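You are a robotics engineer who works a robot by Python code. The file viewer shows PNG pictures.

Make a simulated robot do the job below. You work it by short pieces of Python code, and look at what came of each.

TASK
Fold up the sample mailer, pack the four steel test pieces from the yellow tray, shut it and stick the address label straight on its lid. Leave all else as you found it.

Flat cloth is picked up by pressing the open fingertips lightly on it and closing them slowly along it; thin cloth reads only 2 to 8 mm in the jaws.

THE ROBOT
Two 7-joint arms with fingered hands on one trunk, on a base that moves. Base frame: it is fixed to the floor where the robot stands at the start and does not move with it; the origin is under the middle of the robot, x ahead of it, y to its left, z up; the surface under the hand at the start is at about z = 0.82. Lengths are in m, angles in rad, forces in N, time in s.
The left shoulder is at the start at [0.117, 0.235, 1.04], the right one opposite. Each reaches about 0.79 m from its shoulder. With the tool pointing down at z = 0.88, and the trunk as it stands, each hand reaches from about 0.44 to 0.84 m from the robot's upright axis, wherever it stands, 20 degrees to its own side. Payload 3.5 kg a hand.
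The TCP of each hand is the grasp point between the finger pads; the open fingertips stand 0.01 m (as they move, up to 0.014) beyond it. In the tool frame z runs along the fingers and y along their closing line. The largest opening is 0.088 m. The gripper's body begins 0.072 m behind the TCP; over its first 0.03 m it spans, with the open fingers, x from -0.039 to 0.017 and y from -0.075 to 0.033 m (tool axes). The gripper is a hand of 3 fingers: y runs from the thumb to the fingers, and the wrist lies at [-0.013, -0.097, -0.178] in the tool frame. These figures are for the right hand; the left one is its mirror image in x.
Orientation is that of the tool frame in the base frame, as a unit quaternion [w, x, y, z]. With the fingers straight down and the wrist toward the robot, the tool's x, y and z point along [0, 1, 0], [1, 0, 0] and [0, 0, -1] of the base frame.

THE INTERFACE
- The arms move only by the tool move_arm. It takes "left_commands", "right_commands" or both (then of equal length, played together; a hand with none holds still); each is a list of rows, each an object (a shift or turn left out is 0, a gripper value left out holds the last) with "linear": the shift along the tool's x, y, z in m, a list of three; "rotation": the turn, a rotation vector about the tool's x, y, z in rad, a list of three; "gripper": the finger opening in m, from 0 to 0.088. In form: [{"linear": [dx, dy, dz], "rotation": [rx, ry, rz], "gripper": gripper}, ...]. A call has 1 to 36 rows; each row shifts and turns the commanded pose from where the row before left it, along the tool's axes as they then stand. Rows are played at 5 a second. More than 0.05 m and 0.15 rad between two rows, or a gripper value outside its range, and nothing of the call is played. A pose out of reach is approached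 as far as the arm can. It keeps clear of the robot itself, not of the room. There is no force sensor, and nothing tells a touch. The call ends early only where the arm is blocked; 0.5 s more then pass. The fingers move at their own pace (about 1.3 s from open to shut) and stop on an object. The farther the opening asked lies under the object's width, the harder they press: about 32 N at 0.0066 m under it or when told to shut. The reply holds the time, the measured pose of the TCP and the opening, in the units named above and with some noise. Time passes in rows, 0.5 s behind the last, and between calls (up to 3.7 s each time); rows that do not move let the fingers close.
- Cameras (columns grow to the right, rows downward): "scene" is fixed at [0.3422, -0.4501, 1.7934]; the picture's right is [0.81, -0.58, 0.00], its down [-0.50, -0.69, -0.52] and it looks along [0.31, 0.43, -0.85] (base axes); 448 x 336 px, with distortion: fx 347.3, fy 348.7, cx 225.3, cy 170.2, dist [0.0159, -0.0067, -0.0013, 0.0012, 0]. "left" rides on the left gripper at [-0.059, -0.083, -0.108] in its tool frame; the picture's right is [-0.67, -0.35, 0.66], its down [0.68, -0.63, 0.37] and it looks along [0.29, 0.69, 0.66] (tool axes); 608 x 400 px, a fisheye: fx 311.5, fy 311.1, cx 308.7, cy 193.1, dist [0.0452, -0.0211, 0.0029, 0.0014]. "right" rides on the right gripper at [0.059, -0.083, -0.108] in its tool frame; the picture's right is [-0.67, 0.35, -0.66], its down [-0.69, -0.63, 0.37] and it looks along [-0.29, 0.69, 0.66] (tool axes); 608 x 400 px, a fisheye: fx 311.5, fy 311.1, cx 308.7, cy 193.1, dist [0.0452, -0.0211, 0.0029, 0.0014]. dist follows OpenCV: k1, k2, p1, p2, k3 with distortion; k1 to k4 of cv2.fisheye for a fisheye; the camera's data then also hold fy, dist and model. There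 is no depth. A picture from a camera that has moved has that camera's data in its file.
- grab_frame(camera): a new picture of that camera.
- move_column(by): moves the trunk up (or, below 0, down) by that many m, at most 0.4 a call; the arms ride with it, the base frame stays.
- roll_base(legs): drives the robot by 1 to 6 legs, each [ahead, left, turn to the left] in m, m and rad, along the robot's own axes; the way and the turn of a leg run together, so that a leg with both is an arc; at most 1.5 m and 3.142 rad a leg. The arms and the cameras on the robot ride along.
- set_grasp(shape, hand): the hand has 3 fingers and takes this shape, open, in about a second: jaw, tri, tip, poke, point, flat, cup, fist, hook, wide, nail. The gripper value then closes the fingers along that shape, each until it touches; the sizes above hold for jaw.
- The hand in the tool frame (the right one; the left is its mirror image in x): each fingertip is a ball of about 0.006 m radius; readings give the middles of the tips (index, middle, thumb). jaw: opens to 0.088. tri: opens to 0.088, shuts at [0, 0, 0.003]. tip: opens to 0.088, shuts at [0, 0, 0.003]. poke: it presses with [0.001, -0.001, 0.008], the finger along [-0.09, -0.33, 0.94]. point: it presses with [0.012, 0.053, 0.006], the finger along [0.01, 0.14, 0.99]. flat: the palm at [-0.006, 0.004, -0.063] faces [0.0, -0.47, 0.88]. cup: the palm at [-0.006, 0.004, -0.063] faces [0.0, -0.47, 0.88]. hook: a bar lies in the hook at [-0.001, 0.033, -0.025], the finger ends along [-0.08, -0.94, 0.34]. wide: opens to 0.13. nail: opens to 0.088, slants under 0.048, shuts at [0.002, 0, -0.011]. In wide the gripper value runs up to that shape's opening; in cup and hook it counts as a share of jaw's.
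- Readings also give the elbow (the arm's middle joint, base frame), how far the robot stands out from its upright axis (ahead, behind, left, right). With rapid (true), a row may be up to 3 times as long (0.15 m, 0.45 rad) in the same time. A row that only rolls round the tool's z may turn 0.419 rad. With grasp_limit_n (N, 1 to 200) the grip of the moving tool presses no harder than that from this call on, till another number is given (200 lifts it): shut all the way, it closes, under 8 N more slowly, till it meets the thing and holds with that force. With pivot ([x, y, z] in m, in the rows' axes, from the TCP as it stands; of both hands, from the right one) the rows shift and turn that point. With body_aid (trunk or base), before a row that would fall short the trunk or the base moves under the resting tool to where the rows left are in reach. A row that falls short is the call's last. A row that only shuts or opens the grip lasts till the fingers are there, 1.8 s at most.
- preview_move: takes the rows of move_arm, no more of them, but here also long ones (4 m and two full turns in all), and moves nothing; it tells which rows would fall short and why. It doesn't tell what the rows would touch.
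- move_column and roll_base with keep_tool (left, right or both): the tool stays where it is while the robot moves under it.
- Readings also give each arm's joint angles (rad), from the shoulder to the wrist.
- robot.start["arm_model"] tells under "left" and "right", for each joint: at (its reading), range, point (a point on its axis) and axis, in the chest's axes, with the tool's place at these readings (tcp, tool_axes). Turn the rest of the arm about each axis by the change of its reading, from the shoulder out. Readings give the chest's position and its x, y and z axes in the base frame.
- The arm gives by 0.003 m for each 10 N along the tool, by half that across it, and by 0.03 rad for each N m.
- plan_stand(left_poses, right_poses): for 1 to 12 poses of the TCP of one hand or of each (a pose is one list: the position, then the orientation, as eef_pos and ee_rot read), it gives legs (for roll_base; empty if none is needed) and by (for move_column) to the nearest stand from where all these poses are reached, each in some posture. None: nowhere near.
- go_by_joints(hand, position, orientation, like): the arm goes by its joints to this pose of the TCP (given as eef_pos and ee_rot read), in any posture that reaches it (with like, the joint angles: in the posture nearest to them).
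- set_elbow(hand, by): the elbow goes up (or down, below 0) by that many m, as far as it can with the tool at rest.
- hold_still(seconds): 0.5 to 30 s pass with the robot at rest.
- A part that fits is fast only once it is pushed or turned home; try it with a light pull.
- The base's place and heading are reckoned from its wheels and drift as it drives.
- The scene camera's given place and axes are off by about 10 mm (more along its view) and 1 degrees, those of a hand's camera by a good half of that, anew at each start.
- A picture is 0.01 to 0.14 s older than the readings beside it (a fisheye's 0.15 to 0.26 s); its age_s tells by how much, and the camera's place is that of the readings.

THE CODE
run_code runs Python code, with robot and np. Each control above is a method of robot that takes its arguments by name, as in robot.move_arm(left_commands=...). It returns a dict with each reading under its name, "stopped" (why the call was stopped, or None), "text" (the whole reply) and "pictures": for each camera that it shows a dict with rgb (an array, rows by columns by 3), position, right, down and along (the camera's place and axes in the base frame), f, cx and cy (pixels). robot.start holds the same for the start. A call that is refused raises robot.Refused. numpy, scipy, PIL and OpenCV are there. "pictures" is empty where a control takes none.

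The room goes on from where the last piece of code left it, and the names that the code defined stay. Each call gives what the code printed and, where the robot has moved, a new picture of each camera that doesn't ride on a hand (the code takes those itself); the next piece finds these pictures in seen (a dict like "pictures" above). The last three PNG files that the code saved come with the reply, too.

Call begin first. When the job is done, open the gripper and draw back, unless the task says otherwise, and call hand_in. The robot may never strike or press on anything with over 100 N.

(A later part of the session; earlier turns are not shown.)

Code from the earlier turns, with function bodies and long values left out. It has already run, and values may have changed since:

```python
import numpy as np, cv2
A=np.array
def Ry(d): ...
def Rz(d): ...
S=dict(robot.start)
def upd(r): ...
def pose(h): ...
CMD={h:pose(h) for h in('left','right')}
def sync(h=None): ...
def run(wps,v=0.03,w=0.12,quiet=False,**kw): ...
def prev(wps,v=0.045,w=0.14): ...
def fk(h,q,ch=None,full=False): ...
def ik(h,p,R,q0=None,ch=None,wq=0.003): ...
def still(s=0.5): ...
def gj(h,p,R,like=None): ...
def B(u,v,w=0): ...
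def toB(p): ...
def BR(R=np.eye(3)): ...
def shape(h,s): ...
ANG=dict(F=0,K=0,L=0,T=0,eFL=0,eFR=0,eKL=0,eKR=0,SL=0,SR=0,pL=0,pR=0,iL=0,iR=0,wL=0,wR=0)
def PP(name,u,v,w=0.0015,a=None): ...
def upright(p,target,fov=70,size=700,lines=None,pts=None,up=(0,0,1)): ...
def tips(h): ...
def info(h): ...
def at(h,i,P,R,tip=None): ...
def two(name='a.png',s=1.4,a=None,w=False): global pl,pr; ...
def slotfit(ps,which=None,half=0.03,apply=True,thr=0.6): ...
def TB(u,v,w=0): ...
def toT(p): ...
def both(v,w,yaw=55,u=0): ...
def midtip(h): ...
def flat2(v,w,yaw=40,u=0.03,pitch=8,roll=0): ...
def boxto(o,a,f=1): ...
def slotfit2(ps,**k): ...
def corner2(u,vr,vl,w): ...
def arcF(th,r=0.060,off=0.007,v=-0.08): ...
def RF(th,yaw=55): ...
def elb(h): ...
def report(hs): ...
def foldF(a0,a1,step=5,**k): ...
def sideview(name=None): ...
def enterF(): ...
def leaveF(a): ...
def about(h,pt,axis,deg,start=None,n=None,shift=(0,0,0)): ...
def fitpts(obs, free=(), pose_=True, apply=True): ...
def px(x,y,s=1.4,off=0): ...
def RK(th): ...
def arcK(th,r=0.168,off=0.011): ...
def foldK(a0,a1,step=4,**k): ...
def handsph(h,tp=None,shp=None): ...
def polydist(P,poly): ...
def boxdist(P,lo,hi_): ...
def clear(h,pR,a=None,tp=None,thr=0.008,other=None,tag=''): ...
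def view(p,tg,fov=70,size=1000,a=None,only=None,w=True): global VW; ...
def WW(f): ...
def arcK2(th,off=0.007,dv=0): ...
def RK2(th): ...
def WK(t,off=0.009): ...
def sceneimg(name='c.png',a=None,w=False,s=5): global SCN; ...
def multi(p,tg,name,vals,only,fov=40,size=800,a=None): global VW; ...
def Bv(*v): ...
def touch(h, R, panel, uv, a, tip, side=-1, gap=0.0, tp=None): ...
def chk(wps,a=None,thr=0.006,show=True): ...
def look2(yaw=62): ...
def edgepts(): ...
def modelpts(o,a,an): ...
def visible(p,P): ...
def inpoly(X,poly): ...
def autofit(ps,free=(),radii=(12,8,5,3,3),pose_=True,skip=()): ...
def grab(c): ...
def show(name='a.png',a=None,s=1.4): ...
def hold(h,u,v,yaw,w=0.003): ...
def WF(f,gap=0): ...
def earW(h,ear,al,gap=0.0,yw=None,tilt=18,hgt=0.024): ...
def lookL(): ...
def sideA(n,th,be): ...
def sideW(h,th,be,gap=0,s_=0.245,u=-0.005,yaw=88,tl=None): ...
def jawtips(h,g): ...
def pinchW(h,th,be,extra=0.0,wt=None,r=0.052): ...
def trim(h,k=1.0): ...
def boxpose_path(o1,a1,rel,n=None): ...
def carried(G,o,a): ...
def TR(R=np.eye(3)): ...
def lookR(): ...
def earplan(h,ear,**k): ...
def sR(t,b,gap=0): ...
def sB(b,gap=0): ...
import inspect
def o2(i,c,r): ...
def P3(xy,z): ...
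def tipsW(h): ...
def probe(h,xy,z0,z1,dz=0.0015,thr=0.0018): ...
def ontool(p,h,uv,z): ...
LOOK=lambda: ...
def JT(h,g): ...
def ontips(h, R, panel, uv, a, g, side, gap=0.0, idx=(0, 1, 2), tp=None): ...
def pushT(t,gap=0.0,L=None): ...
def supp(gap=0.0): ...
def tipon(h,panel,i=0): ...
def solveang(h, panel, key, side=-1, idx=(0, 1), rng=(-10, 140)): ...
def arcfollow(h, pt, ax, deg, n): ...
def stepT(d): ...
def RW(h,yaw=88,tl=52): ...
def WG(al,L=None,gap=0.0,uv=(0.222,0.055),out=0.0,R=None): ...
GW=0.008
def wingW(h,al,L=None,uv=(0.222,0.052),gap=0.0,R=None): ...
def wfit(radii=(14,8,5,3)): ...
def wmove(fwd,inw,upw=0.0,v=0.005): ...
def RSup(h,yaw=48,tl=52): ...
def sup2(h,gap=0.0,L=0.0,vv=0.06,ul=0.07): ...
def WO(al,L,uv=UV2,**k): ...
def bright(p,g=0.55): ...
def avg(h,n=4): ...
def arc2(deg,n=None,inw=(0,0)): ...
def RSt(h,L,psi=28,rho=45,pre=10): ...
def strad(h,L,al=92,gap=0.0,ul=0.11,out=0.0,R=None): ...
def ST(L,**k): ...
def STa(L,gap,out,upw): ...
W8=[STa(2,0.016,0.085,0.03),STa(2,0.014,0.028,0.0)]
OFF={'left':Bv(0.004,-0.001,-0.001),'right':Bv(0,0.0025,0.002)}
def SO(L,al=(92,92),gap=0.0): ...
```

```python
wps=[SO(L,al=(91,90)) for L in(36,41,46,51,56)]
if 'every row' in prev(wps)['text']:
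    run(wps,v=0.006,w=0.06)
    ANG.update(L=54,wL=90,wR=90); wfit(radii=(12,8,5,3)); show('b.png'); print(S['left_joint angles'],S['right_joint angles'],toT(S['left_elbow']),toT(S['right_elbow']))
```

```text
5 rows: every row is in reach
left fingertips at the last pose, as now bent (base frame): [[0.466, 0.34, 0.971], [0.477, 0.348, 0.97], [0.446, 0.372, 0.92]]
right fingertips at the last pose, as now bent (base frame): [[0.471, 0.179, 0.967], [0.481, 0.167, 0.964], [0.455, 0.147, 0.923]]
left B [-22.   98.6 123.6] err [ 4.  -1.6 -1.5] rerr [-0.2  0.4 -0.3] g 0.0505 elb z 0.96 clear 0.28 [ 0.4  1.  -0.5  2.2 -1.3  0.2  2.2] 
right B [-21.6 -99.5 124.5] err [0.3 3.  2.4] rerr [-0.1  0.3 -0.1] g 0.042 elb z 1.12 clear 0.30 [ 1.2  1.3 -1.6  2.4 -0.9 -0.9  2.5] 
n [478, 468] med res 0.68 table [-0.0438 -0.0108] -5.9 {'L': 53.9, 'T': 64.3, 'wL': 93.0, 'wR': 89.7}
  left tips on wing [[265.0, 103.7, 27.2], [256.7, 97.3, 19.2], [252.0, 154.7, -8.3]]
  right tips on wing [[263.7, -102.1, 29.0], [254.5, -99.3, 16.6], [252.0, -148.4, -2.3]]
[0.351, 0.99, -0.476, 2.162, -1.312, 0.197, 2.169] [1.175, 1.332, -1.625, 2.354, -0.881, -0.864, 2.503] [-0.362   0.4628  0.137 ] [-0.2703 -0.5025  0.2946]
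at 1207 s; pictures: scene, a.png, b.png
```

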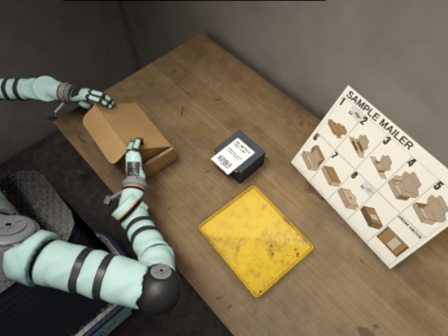

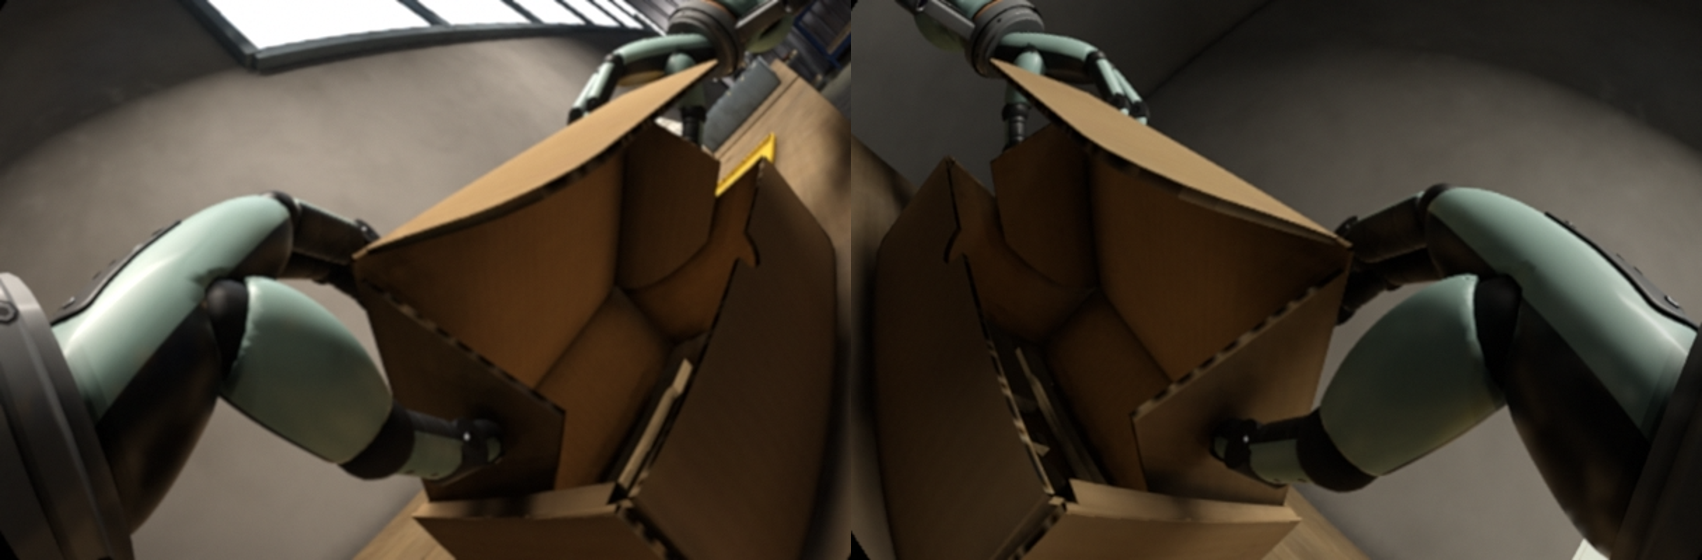

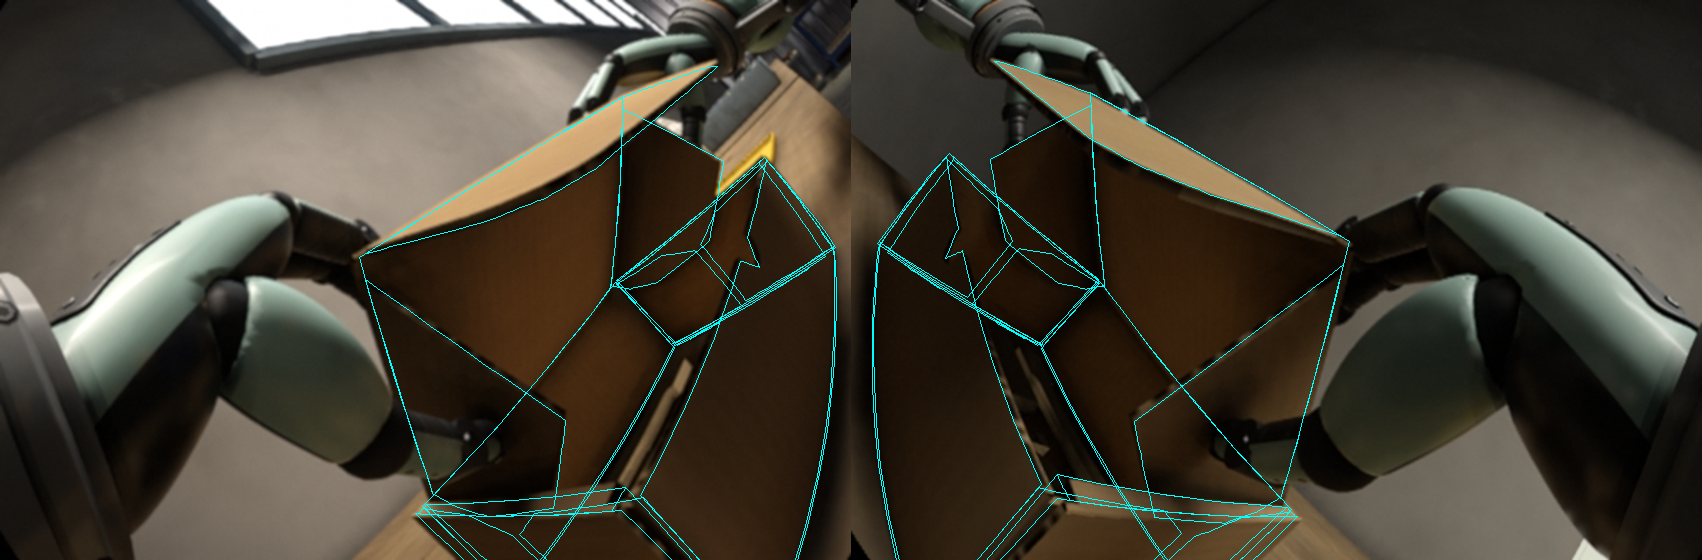

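```python
wmove(0,-0.009,v=0.004)
run(arc2(-12),v=0.006)
FR=('L','T'); ANG.update(L=44,wL=88,wR=88); wfit(radii=(16,12,8,5,3))
run(arc2(-14),v=0.006)
ANG.update(L=36); wfit(radii=(20,12,8,5,3)); show('b.png'); print(tipon('left','L'),tipon('right','L'))
```

```text
left B [-21.2 109.1 124.1] err [ 4.1 -1.4 -1. ] rerr [-0.2  0.4 -0.3] g 0.0507 elb z 0.95 clear 0.28 [ 0.3  1.  -0.4  2.2 -1.3  0.3  2.1] 
right B [ -18.3 -106.5  123.7] err [0.1 3.6 1.6] rerr [-0.2  0.4 -0.1] g 0.0472 elb z 1.12 clear 0.31 [ 1.2  1.4 -1.6  2.4 -0.9 -0.8  2.5] 
left B [ -5.3 108.2 141.9] err [ 3.6 -2.4 -0. ] rerr [-0.2  0.4 -0.3] g 0.0502 elb z 0.97 clear 0.27 [ 0.4  1.  -0.5  2.1 -1.3  0.2  2.2] 
right B [  -1.7 -107.1  140.7] err [0.2 3.  2. ] rerr [-0.2  0.4 -0.1] g 0.0488 elb z 1.13 clear 0.32 [ 1.2  1.4 -1.6  2.3 -0.9 -0.8  2.5] 
n [442, 445] med res 0.76 table [-0.0416 -0.0119] -5.5 {'L': 42.8, 'T': 61.4}
  left tips on wing [[267.3, 101.2, 16.7], [260.6, 93.3, 9.3], [244.6, 150.9, -13.3]]
  right tips on wing [[267.1, -100.5, 21.2], [259.1, -92.3, 11.6], [242.9, -149.9, -11.0]]
left B [ 16.2 106.8 157.3] err [ 3.6 -4.7 -0.1] rerr [-0.2  0.4 -0.3] g 0.0502 elb z 0.98 clear 0.27 [ 0.5  1.  -0.5  2.1 -1.3  0.2  2.2] 
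right B [  19.5 -106.2  155.1] err [1.1 2.9 1.1] rerr [-0.   0.3 -0.2] g 0.0488 elb z 1.14 clear 0.32 [ 1.3  1.4 -1.6  2.3 -0.9 -0.7  2.6] 
n [403, 391] med res 0.92 table [-0.0435 -0.0104] -5.7 {'L': 42.2, 'T': 62.4}
  left tips on wing [[261.9, 73.4, 19.3], [255.3, 65.5, 11.9], [238.8, 122.9, -10.6]]
  right tips on wing [[260.0, -72.1, 18.6], [252.0, -63.9, 9.1], [235.2, -121.3, -13.7]]
[ 0.2619  0.0871 -0.0305] [ 0.26   -0.0878 -0.0317]
at 1214 s; pictures: scene, a.png, b.png
```

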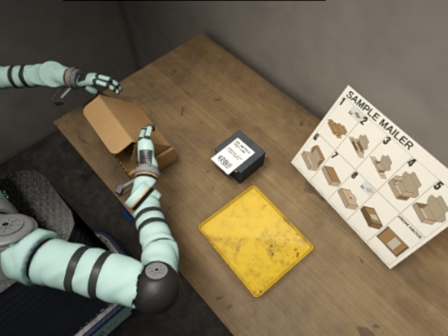

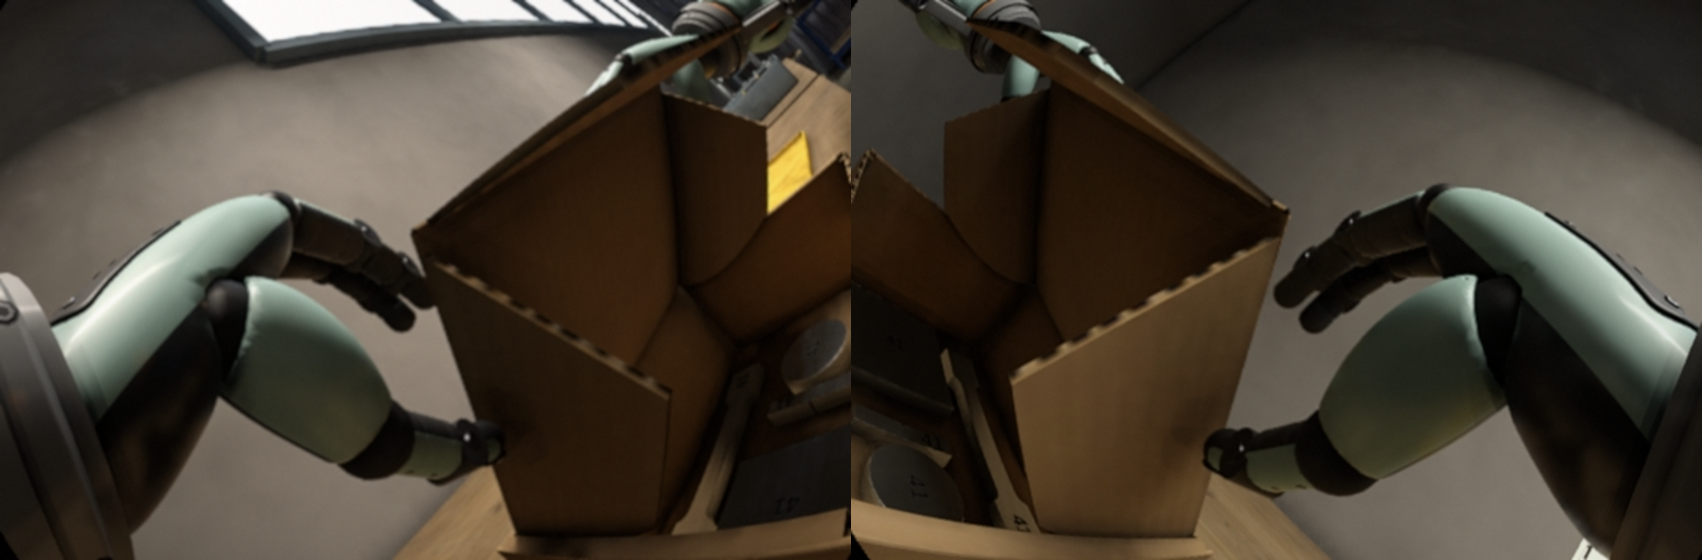

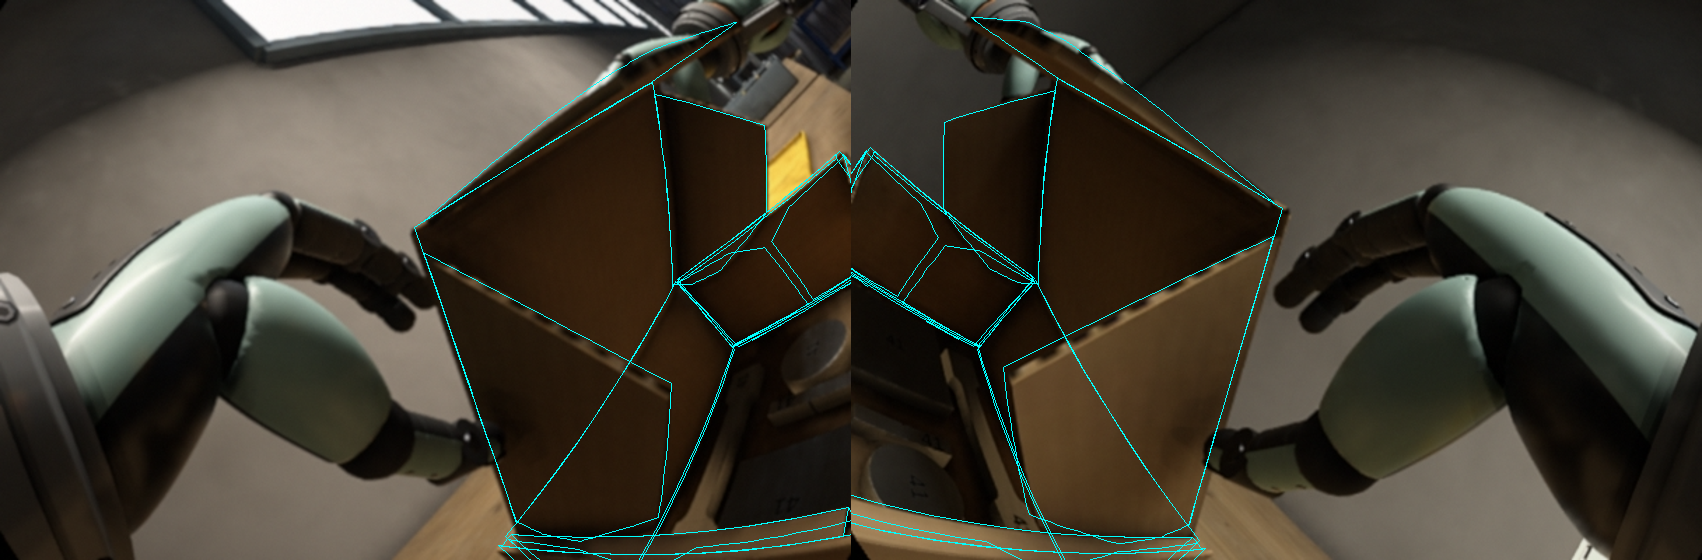

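```python
wmove(0,-0.05,0.03,v=0.015); wmove(0.0,-0.03,0.06,v=0.02)
r=upd(robot.roll_base(legs=[[-0.11,0.0,0.0]])); sync(); print(r['stopped'],toT([*S['robot x, y, heading'][:2],0.8225]),S['robot x, y, heading'])
print(toB(pose('left')[0]),toB(pose('right')[0]))
LK2={'right':(B(-0.11,-0.2,0.24),BR(Rz(55))),'left':(B(-0.11,0.2,0.24),BR(Rz(-55)))}
for h in('left','right'):
    q,e=ik(h,*LK2[h],q0=[1.0,1.3,-0.6,2.0,1.9,-1.3,0.5]); print(h,np.round(q,2),e,S[h+'_joint angles'])
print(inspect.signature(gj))
```

```text
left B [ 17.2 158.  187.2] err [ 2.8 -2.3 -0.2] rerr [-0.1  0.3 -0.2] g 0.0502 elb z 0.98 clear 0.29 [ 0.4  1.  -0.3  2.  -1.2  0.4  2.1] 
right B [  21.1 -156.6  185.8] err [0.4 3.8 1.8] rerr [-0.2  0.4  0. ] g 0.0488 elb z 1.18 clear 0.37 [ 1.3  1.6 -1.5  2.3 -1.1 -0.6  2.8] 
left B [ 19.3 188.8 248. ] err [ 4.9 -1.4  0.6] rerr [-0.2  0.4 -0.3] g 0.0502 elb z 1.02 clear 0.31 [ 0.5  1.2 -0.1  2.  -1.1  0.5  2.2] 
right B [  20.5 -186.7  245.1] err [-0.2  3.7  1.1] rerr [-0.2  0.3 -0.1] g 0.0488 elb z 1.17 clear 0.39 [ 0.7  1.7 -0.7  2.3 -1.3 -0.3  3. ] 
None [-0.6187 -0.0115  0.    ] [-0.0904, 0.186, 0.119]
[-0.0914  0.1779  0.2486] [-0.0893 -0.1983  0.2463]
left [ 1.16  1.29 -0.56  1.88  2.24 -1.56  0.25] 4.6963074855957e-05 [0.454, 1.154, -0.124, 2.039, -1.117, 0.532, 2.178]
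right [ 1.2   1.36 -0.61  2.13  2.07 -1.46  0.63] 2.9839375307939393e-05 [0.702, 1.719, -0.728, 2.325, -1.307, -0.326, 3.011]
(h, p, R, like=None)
at 1218 s; pictures: scene
```

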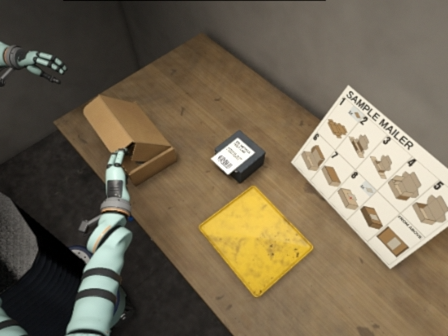

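```python
run([{h:(B(-0.11,s*0.3,0.33),None) for h,s in(('left',1),('right',-1))}])
for h,s in(('left',1),('right',-1)):
    tg=(B(-0.11,s*0.3,0.33),BR(Rz(-s*55)@Ry(-10)))
    q,e=ik(h,*tg,q0=[1.0,1.3,-0.6,2.0,1.9,-1.3,0.5]); q0=A(S[h+'_joint angles'])
    P=A([toB(fk(h,q0+(q-q0)*t)[0]) for t in np.linspace(0,1,11)]); print(h,np.round(q,2),P.min(0),P.max(0))
    if P[:,2].min()>0.25 and np.abs(P[:,1]).min()>0.17:
        gj(h,*tg,like=[float(x) for x in q]); print(S[h+'_joint angles'])
```

```text
left B [-110.2  299.6  328.8] err [-0.2 -0.4 -1.2] rerr [0. 0. 0.] g 0.0502 elb z 1.05 clear 0.43 [ 0.4  1.3  0.3  1.8 -0.9  1.   2. ] 
right B [-109.7 -300.5  330.1] err [ 0.3 -0.5  0.1] rerr [0.  0.1 0. ] g 0.0488 elb z 1.04 clear 0.41 [ 0.   1.3  0.6  2.2 -1.2  0.7  2.4] 
left [ 1.1   1.43 -0.31  1.6   2.58 -1.72  0.02] [-0.1137  0.3     0.33  ] [0.0174 0.4032 0.473 ]
left B [-110.6  299.4  329.1] err [-0.6 -0.6 -0.9] rerr [ 0.1 -0.   0.1] g 0.0502 elb z 1.16 clear 0.44 [ 1.1  1.4 -0.3  1.6  2.6 -1.7  0. ] 
[1.084, 1.445, -0.297, 1.614, 2.58, -1.712, 0.017]
[1.084, 1.445, -0.297, 1.614, 2.58, -1.712, 0.017]
right [ 0.82  1.61 -0.07  1.95  2.45 -1.47  0.26] [-0.114  -0.3345  0.33  ] [ 0.0035 -0.2898  0.4689]
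right B [-109.7 -300.   330.4] err [ 0.3 -0.   0.4] rerr [-0.3  0.1  0.1] g 0.0489 elb z 1.18 clear 0.45 [ 0.8  1.6 -0.1  2.   2.5 -1.4  0.2] 
[0.782, 1.646, -0.051, 1.963, 2.463, -1.433, 0.23]
[0.782, 1.646, -0.051, 1.963, 2.463, -1.433, 0.23]
at 1229 s; pictures: scene
```

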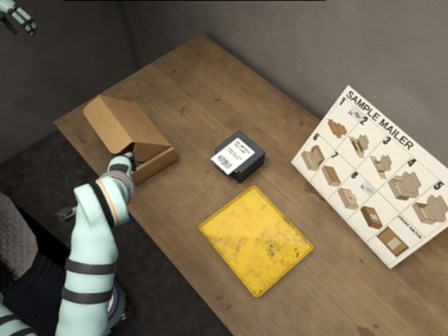

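```python
RPr=lambda:BR(Rz(-82)@Ry(-28))
RTu=lambda:BR(Rz(38)@Ry(-48))
def press(L,gap=0.0,uv=(0.268,0.055)): return (ontips('left',RPr(),'L',uv,{'L':L},GW,-1,gap),RPr())
def tuck(L,T,gap=0.0,uv=(0.340,-0.025)): return (ontips('right',RTu(),'T',uv,{'L':L,'T':T},GW,-1,gap,idx=(0,1)),RTu())
for L,T in((43,62),(53,62),(53,85),(53,106),(63,106),(70,106)):
    a={'L':L,'T':T}
    clear('left',press(L),a,JT('left',GW),other=tuck(L,T),tag='L %d %d'%(L,T)); clear('right',tuck(L,T),a,JT('right',GW),tag='   R')
    for h,s in(('left',press(L)),('right',tuck(L,T))):
        q,e=ik(h,*s); print('     ',h,np.round(q,1),round(e,4),toT(fk(h,q,full=True)[2][3]),end='')
    print()
```

```text
L 43 62 {'idxtip-L': 5, 'thb-L': 6, 'thbtip-L': 0}
   R {'idxtip-T': 2, 'midtip-T': 0, 'thb-T': 2, 'thbtip-T': -5}
      left [ 1.2  0.6 -0.5  1.2  2.3 -1.5 -0.6] 0.0001 [-0.2796  0.3249  0.2072]      right [ 0.5  0.2 -0.4  2.2  0.5 -1.1  0.5] 0.0003 [-0.4291 -0.2999  0.0379]
L 53 62 {'idxtip-L': 6, 'thbtip-L': 0}
   R {'idxtip-T': 4, 'midtip-T': 0, 'thb-T': 8, 'thbtip-T': -7}
      left [ 1.1  0.6 -0.5  1.3  2.3 -1.5 -0.6] 0.0001 [-0.2902  0.3355  0.1934]      right [ 0.4  0.2 -0.4  2.3  0.4 -1.   0.4] 0.0003 [-0.4664 -0.287   0.0216]
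L 53 85 {'idxtip-L': 6, 'thbtip-L': 0}
   R {'idxtip-T': 6, 'midtip-T': 0, 'thbtip-T': 2}
      left [ 1.1  0.6 -0.5  1.3  2.3 -1.5 -0.6] 0.0001 [-0.2902  0.3355  0.1934]      right [ 0.3  0.2 -0.4  2.2  0.4 -1.   0.3] 0.0003 [-0.4766 -0.2797  0.0178]
L 53 106 {'idxtip-L': 6, 'thbtip-L': 0}
   R {'midtip-T': 0}
      left [ 1.1  0.6 -0.5  1.3  2.3 -1.5 -0.6] 0.0001 [-0.2902  0.3355  0.1934]      right [ 0.3  0.1 -0.4  2.2  0.4 -0.9  0.3] 0.0003 [-0.4799 -0.2744  0.0164]
L 63 106 {'idxtip-L': 7, 'thbtip-L': 0}
   R {'mid-T': 4, 'midtip-T': 0}
      left [ 1.   0.6 -0.5  1.3  2.3 -1.5 -0.6] 0.0001 [-0.3005  0.3431  0.1804]      right [ 0.2  0.1 -0.4  2.2  0.5 -0.8  0.1] 0.0003 [-0.5102 -0.2595  0.0092]
L 70 106 {'thbtip-L': 0}
   R {'thbtip-F': 5, 'mid-L': 5, 'mid-T': 2, 'midtip-T': 0}
      left [ 1.   0.6 -0.5  1.4  2.3 -1.4 -0.6] 0.0001 [-0.3073  0.3467  0.1717]      right [ 0.2  0.  -0.3  2.1  0.5 -0.8 -0. ] 0.0003 [-0.5277 -0.2499  0.0068]
at 1229 s; pictures: none, as the robot has not moved
```

```python
def tuck(L,T,gap=0.0,uv=(0.342,-0.025)): return (ontips('right',RTu(),'T',uv,{'L':L,'T':T},GW,-1,gap),RTu())
clear('right',tuck(70,106),{'L':70,'T':106},JT('right',GW))
a,b=press(43,0.04),tuck(43,62,0.035)
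W9=[{'left':(a[0]+Bv(-0.02,0.08,0.06),a[1],GW),'right':(b[0]+Bv(-0.03,-0.08,0.05),b[1],GW)},{'left':a,'right':b}]
chk(W9)
if 'every row' in prev(W9+[{'left':press(L),'right':tuck(L,T)} for L,T in((53,62),(53,106),(70,106))])['text']:
    run(W9,v=0.025,w=0.1); FR=('F','K','L','T'); wfit(radii=(12,8,5,3)); show('b.png'); print(toT(S['right_elbow']))
```

```text
{'thbtip-F': 6, 'mid-L': 4, 'mid-T': 2, 'midtip-T': 0}
chk {}
14 rows: right hand would fall short: row 6 (row 6: joint 4 at its end (1 is at the shoulder); short by 0.031 m and 0.105 rad; another posture of the arm reaches the last pose; with body_aid the robot looks for a place from which the rows are in reach)
left fingertips at the last pose, as now bent (base frame): [[0.452, 0.289, 0.964], [0.465, 0.29, 0.964], [0.447, 0.344, 0.936]]
right fingertips at the last pose, as now bent (base frame): [[0.409, 0.249, 0.935], [0.418, 0.238, 0.935], [0.379, 0.218, 0.889]]
at 1229 s; pictures: scene
```

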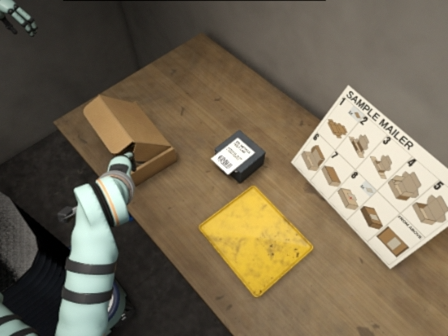

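```python
RTu=lambda:BR(Rz(48)@Ry(-48))
clear('right',tuck(70,106),{'L':70,'T':106},JT('right',GW))
a,b=press(43,0.04),tuck(43,62,0.025)
W9=[{'left':(a[0]+Bv(-0.02,0.08,0.06),a[1],GW),'right':(B(-0.10,-0.22,0.2),BR(Rz(60)@Ry(-35)),GW)},{'right':(b[0]+Bv(-0.01,-0.11,0.0),b[1])},{'left':a,'right':b}]
chk(W9)
if 'every row' in prev(W9+[{'left':press(L),'right':tuck(L,T)} for L,T in((53,62),(53,106),(70,106))])['text']:
    run(W9,v=0.025,w=0.1); FR=('F','K','L','T'); wfit(radii=(12,8,5,3)); show('b.png'); print(toT(S['right_elbow']))
```

```text
{'thbtip-F': 5, 'mid-L': 4, 'mid-T': 2, 'midtip-T': 0}
chk {}
16 rows: every row is in reach
left fingertips at the last pose, as now bent (base frame): [[0.452, 0.289, 0.964], [0.465, 0.29, 0.965], [0.447, 0.344, 0.936]]
right fingertips at the last pose, as now bent (base frame): [[0.405, 0.251, 0.935], [0.417, 0.241, 0.935], [0.381, 0.215, 0.889]]
left B [ 36.6  59.5 199.7] err [-0.1  0.8  0.7] rerr [-0.1  0.2  0.1] g 0.0077 elb z 1.05 clear 0.24 [ 1.3  0.6 -0.4  1.   2.3 -1.6 -0.6] 
right B [-75.8 -27.7 215.2] err [ 0.6 -0.6 -1.1] rerr [-0.2  0.  -0. ] g 0.0076 elb z 0.89 clear 0.20 [ 0.6  0.4 -0.4  2.3  0.8 -1.1  0.6] 
n [255, 283] med res 0.47 table [-0.0426 -0.0089] -4.9 {'F': 88.7, 'K': 91.2, 'L': 41.2, 'T': 63.6}
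  left tips on wing [[273.3, 51.8, 58.1], [265.1, 41.1, 56.2], [265.5, 55.7, 40.0]]
  right tips on wing [[359.6, -117.6, 89.7], [352.2, -109.8, 78.7], [353.5, -132.4, 75.3]]
[-0.3888 -0.3413  0.0684]
at 1234 s; pictures: scene, a.png, b.png
```

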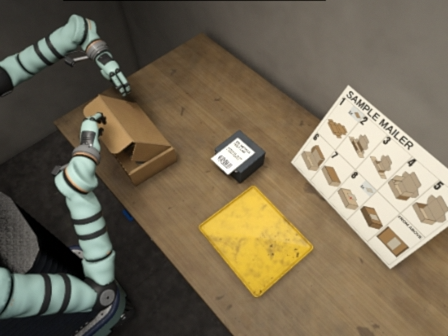

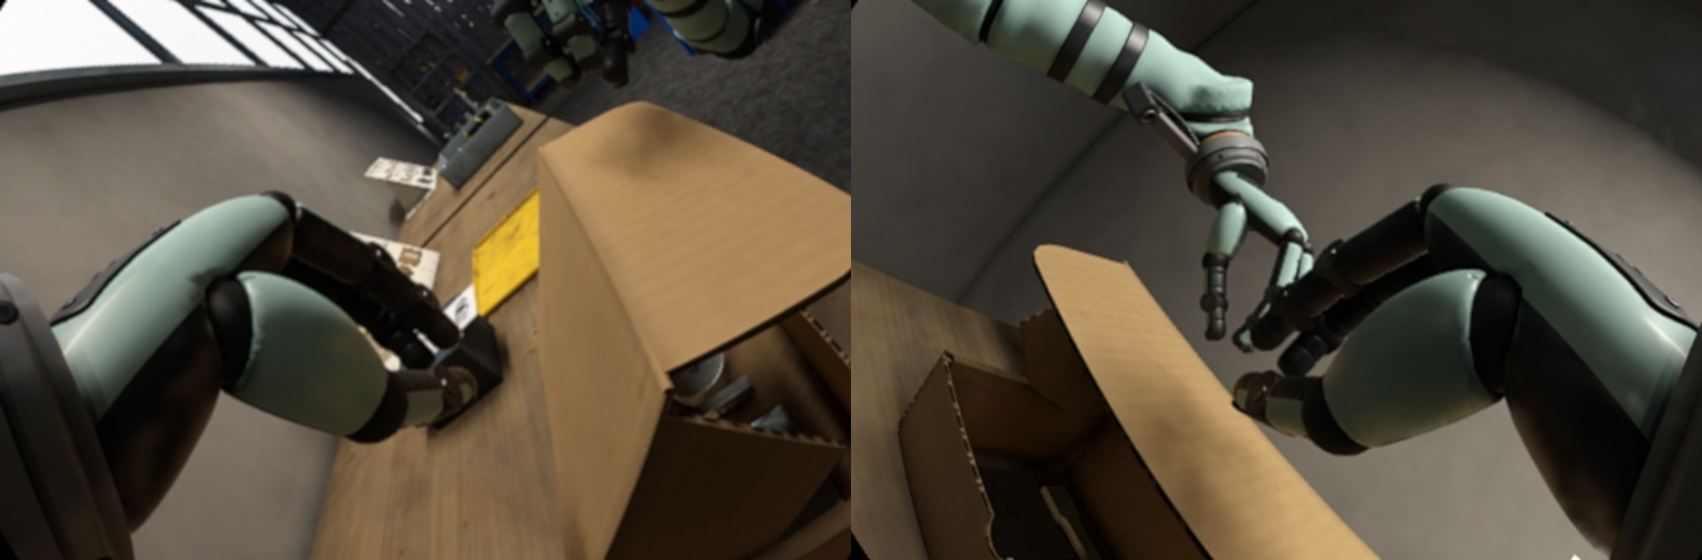

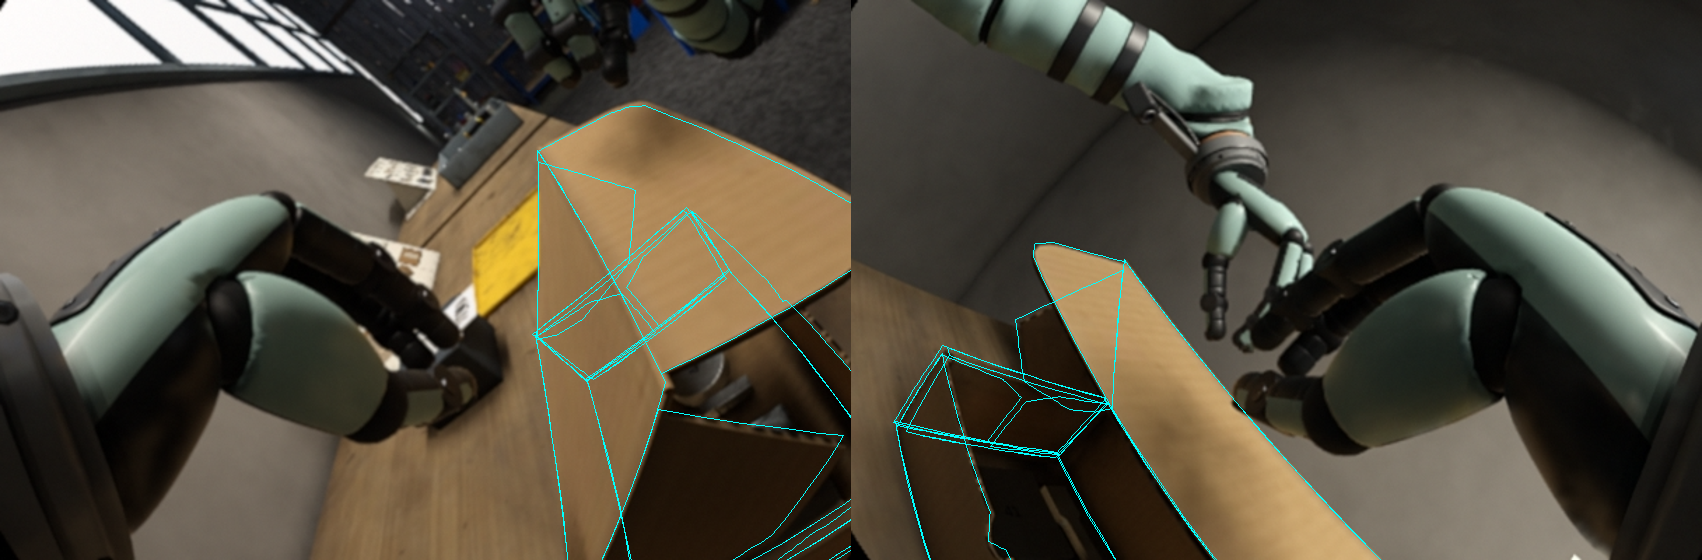

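```python
ANG.update(K=90.5,L=41.9); FR=('L','T')
run([{'left':press(42,0.003),'right':tuck(46,62,0.015)}]+[{'left':press(L),'right':tuck(L,62,0.012)} for L in(46,52)],v=0.008)
run([{'left':press(52),'right':tuck(52,T)} for T in(62,70,78,86,94)],v=0.005)
ANG.update(L=54,T=88); wfit(radii=(20,12,8,5,3)); show('b.png'); print([np.round(tipon('right','T',i)*1000,1) for i in range(3)],tipon('left','L',2))
```

```text
left B [ -7.2  59.5 158.9] err [ 0.4  0.8 -0.6] rerr [-0.   0.1  0. ] g 0.0077 elb z 1.01 clear 0.22 [ 1.1  0.6 -0.4  1.3  2.3 -1.5 -0.5] 
right B [-93.1 -27.5 177.4] err [-1.2 -0.4  1.2] rerr [-0.   0.  -0.2] g 0.0076 elb z 0.87 clear 0.23 [ 0.5  0.4 -0.4  2.3  0.7 -1.   0.5] 
left B [ -8.   59.4 158.4] err [-0.5  0.6 -1.1] rerr [-0.1  0.2 -0. ] g 0.0086 elb z 1.01 clear 0.22 [ 1.1  0.6 -0.4  1.3  2.3 -1.5 -0.5] 
right B [-78.2 -27.8 143.6] err [-0.4 -0.7  0. ] rerr [-0.1  0.  -0.2] g 0.0075 elb z 0.87 clear 0.24 [ 0.5  0.4 -0.4  2.2  0.7 -0.8  0.4] 
n [245, 247] med res 0.48 table [-0.0409 -0.0087] -5.1 {'L': 54.7, 'T': 81.8}
  left tips on wing [[274.1, 87.2, 58.6], [263.8, 78.6, 56.6], [267.7, 93.8, 40.2]]
  right tips on wing [[322.1, -131.4, 88.7], [313.7, -125.8, 79.0], [318.7, -147.3, 75.2]]
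[array([334.7, -19.7, -12.3]), array([327.7, -29.3,  -4.9]), array([349.5, -33.8,  -6.8])] [ 0.2677  0.0668 -0.0093]
at 1240 s; pictures: scene, a.png, b.png
```

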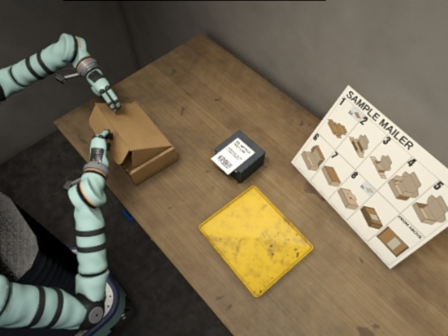

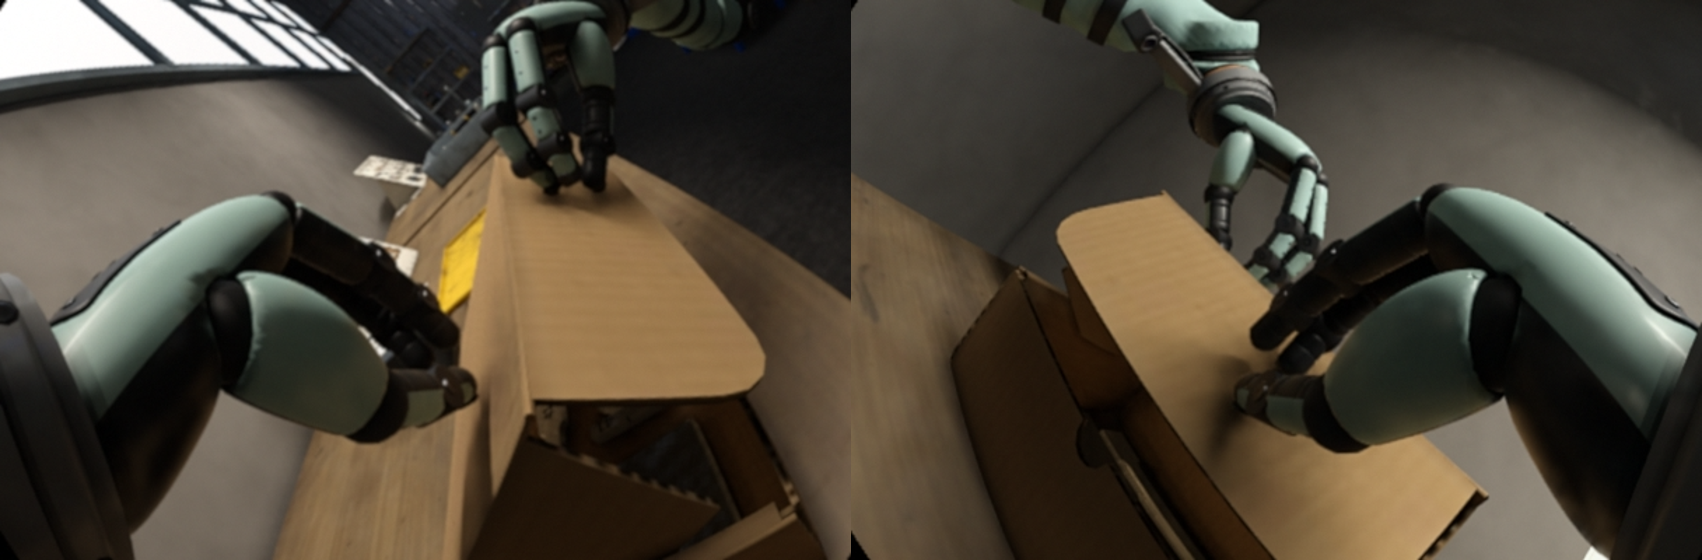

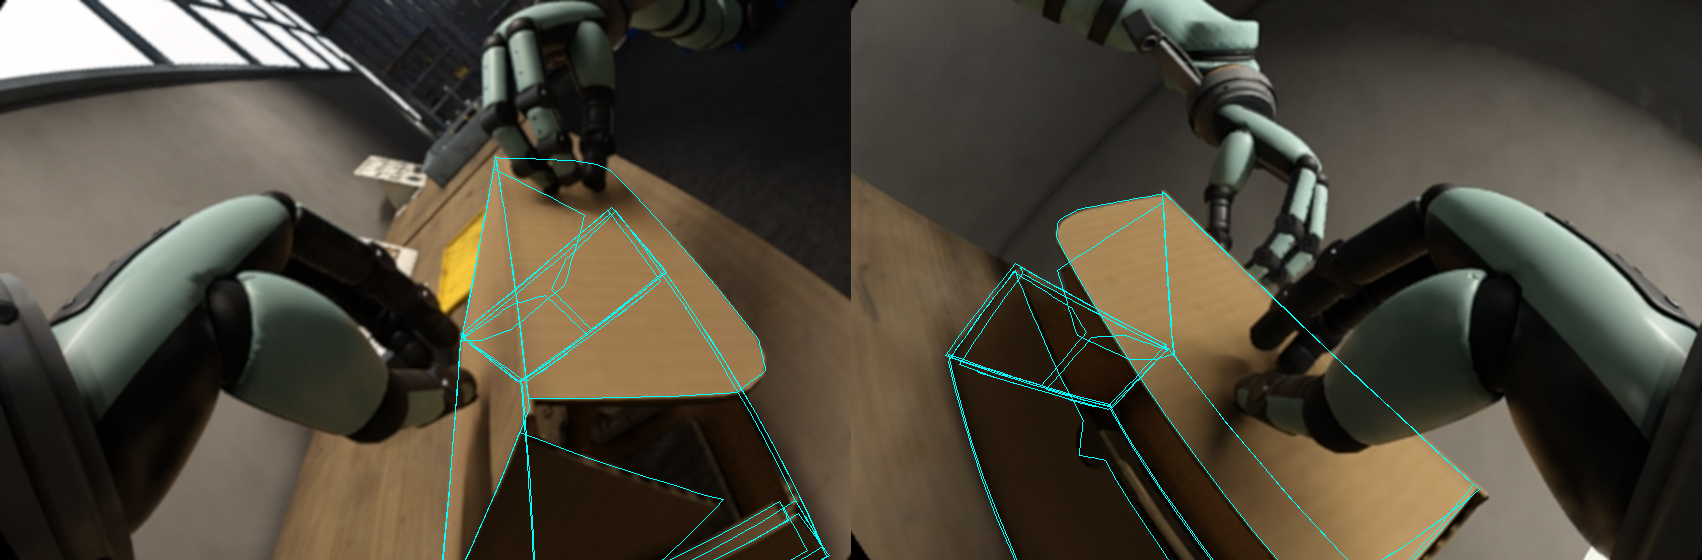

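```python
UT=(0.346,-0.025)
run([{'left':press(55),'right':tuck(55,T,uv=UT)} for T in(84,91,98,105)],v=0.004)
ANG.update(L=56,T=100); wfit(radii=(16,10,6,4,3)); show('b.png'); print([np.round(tipon('right','T',i)*1000,1) for i in range(3)],tipon('left','L',2))
def tipinfo():
    t=PP('T',0.373,0,0.0); H=PP('L',0.153,0); f=PP('F',-0.151,0.05,0.003)
    print('T tip',t[[0,2]],'radius %.4f'%np.linalg.norm(t-H),'wall top inner',f[[0,2]],'radius %.4f'%np.linalg.norm((f-H)[[0,2]]))
tipinfo()
```

```text
left B [-13.   58.7 154.9] err [-1.3 -0.  -0.2] rerr [-0.   0.2 -0. ] g 0.0086 elb z 1.01 clear 0.22 [ 1.1  0.6 -0.4  1.3  2.3 -1.5 -0.5] 
right B [-81.3 -27.6 127.9] err [-2.6 -0.4  0.6] rerr [ 0.2 -0.2  0.1] g 0.007 elb z 0.87 clear 0.25 [ 0.4  0.4 -0.4  2.2  0.6 -0.8  0.3] 
n [230, 230] med res 0.48 table [-0.0362 -0.0094] -3.9 {'L': 60.2, 'T': 84.8}
  left tips on wing [[276.4, 82.2, 57.7], [265.3, 74.6, 56.1], [270.3, 89.2, 39.4]]
  right tips on wing [[320.5, -132.8, 92.9], [311.4, -128.1, 83.3], [318.8, -149.1, 79.6]]
[array([335.3, -15.6, -12.2]), array([329.5, -25.1,  -3.6]), array([350.9, -29.5,  -9.2])] [ 0.2703  0.0675 -0.014 ]
T tip [-0.0951  0.0948] radius 0.1729 wall top inner [-0.0777  0.075 ] radius 0.1545
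at 1243 s; pictures: scene, a.png, b.png
```

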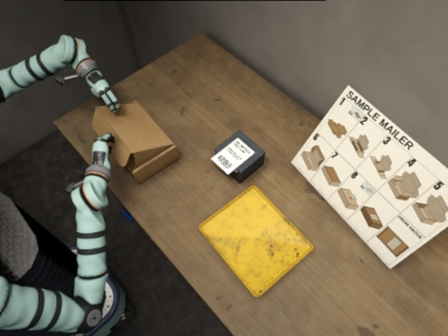

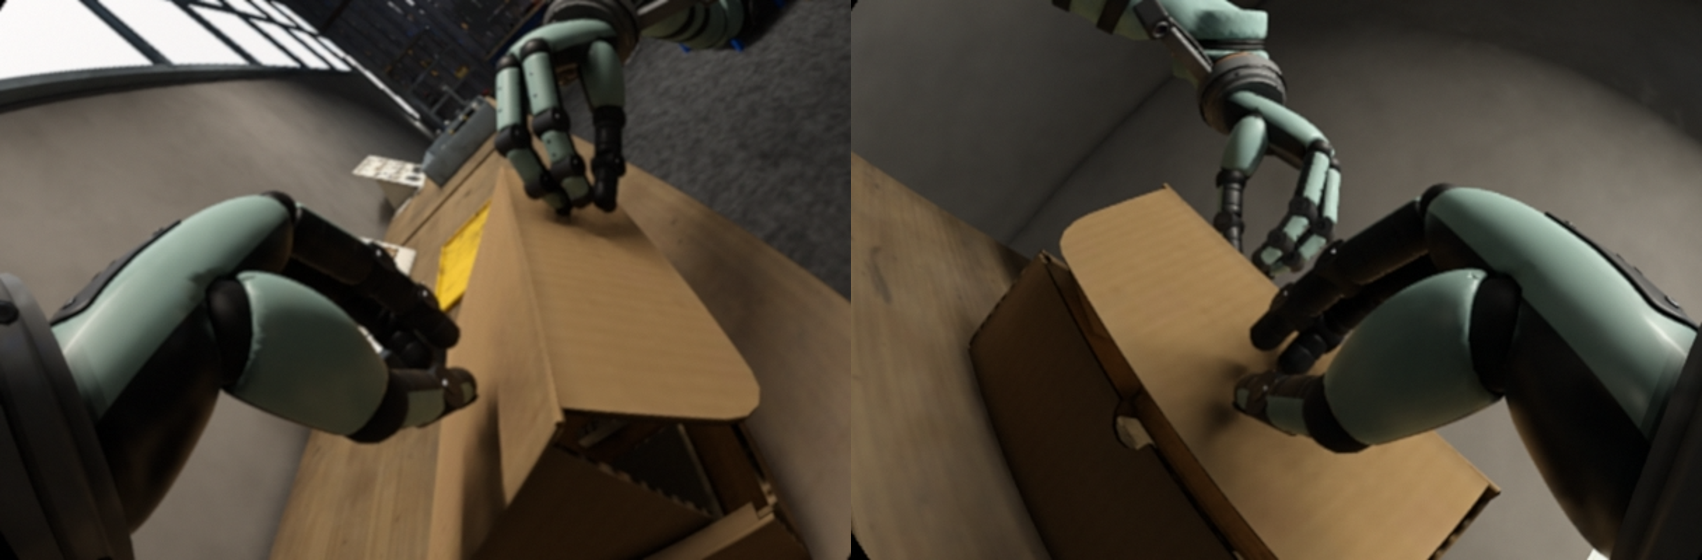

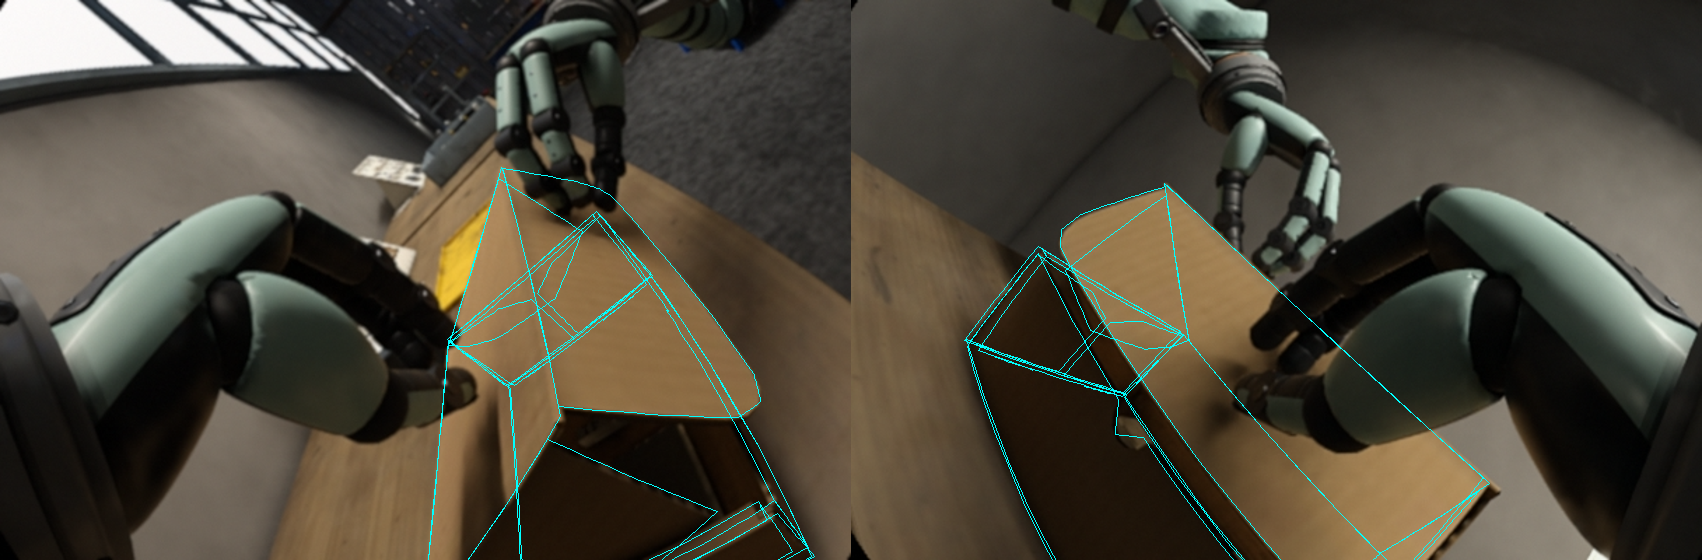

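```python
c=CMD['right'][0]
run([{'right':(c+Bv(-0.02,0,0.012),None)},{'right':(c+Bv(-0.075,-0.07,0.03),None)}],v=0.012)
shape('right','point'); still(0.5); TPR=A(S['right_fingertips']); print(TPR)
ANG.update(L=55,T=64); wfit(radii=(16,10,6,4,3)); show('b.png')
RTu=lambda:BR(Rz(42)@Ry(-45))
def tuck(L,T,gap=0.0,uv=(0.357,0.0)): return (ontips('right',RTu(),'T',uv,{'L':L,'T':T},0,-1,gap,idx=(0,),tp=TPR),RTu())
for L,T in((55,62),(55,85),(57,106),(65,106),(70,106)):
    clear('right',tuck(L,T),{'L':L,'T':T},TPR,other=press(L),tag='R %d %d'%(L,T),thr=0.012)
```

```text
right B [-157.2  -96.   157.8] err [ 1.9 -0.9  0.5] rerr [ 0.1 -0.  -0.1] g 0.0063 elb z 0.88 clear 0.32 [ 0.2  0.6 -0.3  2.5  0.8 -0.8  0.4] 
right point [[0.012, 0.0553, -0.0012], [-0.0077, -0.0052, -0.0451], [0.0152, 0.0285, -0.0222]] 0.0
[[ 0.0119  0.0536 -0.0001]
 [-0.0082 -0.0067 -0.0479]
 [ 0.0149  0.0261 -0.023 ]]
n [264, 441] med res 0.82 table [-0.0349 -0.0113] -3.7 {'L': 56.4, 'T': 61.0}
  left tips on wing [[277.1, 90.4, 55.4], [266.5, 82.0, 53.8], [269.4, 97.0, 37.6]]
  right tips on wing [[402.9, -123.5, 48.4], [427.2, -157.3, -19.3], [422.3, -143.2, 25.5]]
R 55 62 {'idxtip-T': 0, 'mid-T': 8}
R 55 85 {'idxtip-T': 0}
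R 57 106 {'idxtip-T': 0}
R 65 106 {'idxtip-F': 9, 'idx-T': 11, 'idxtip-T': 0}
R 70 106 {'idx-F': 9, 'idxtip-F': 0, 'mid-F': 7, 'idx-T': 10, 'idxtip-T': 0}
at 1249 s; pictures: scene, a.png, b.png
```

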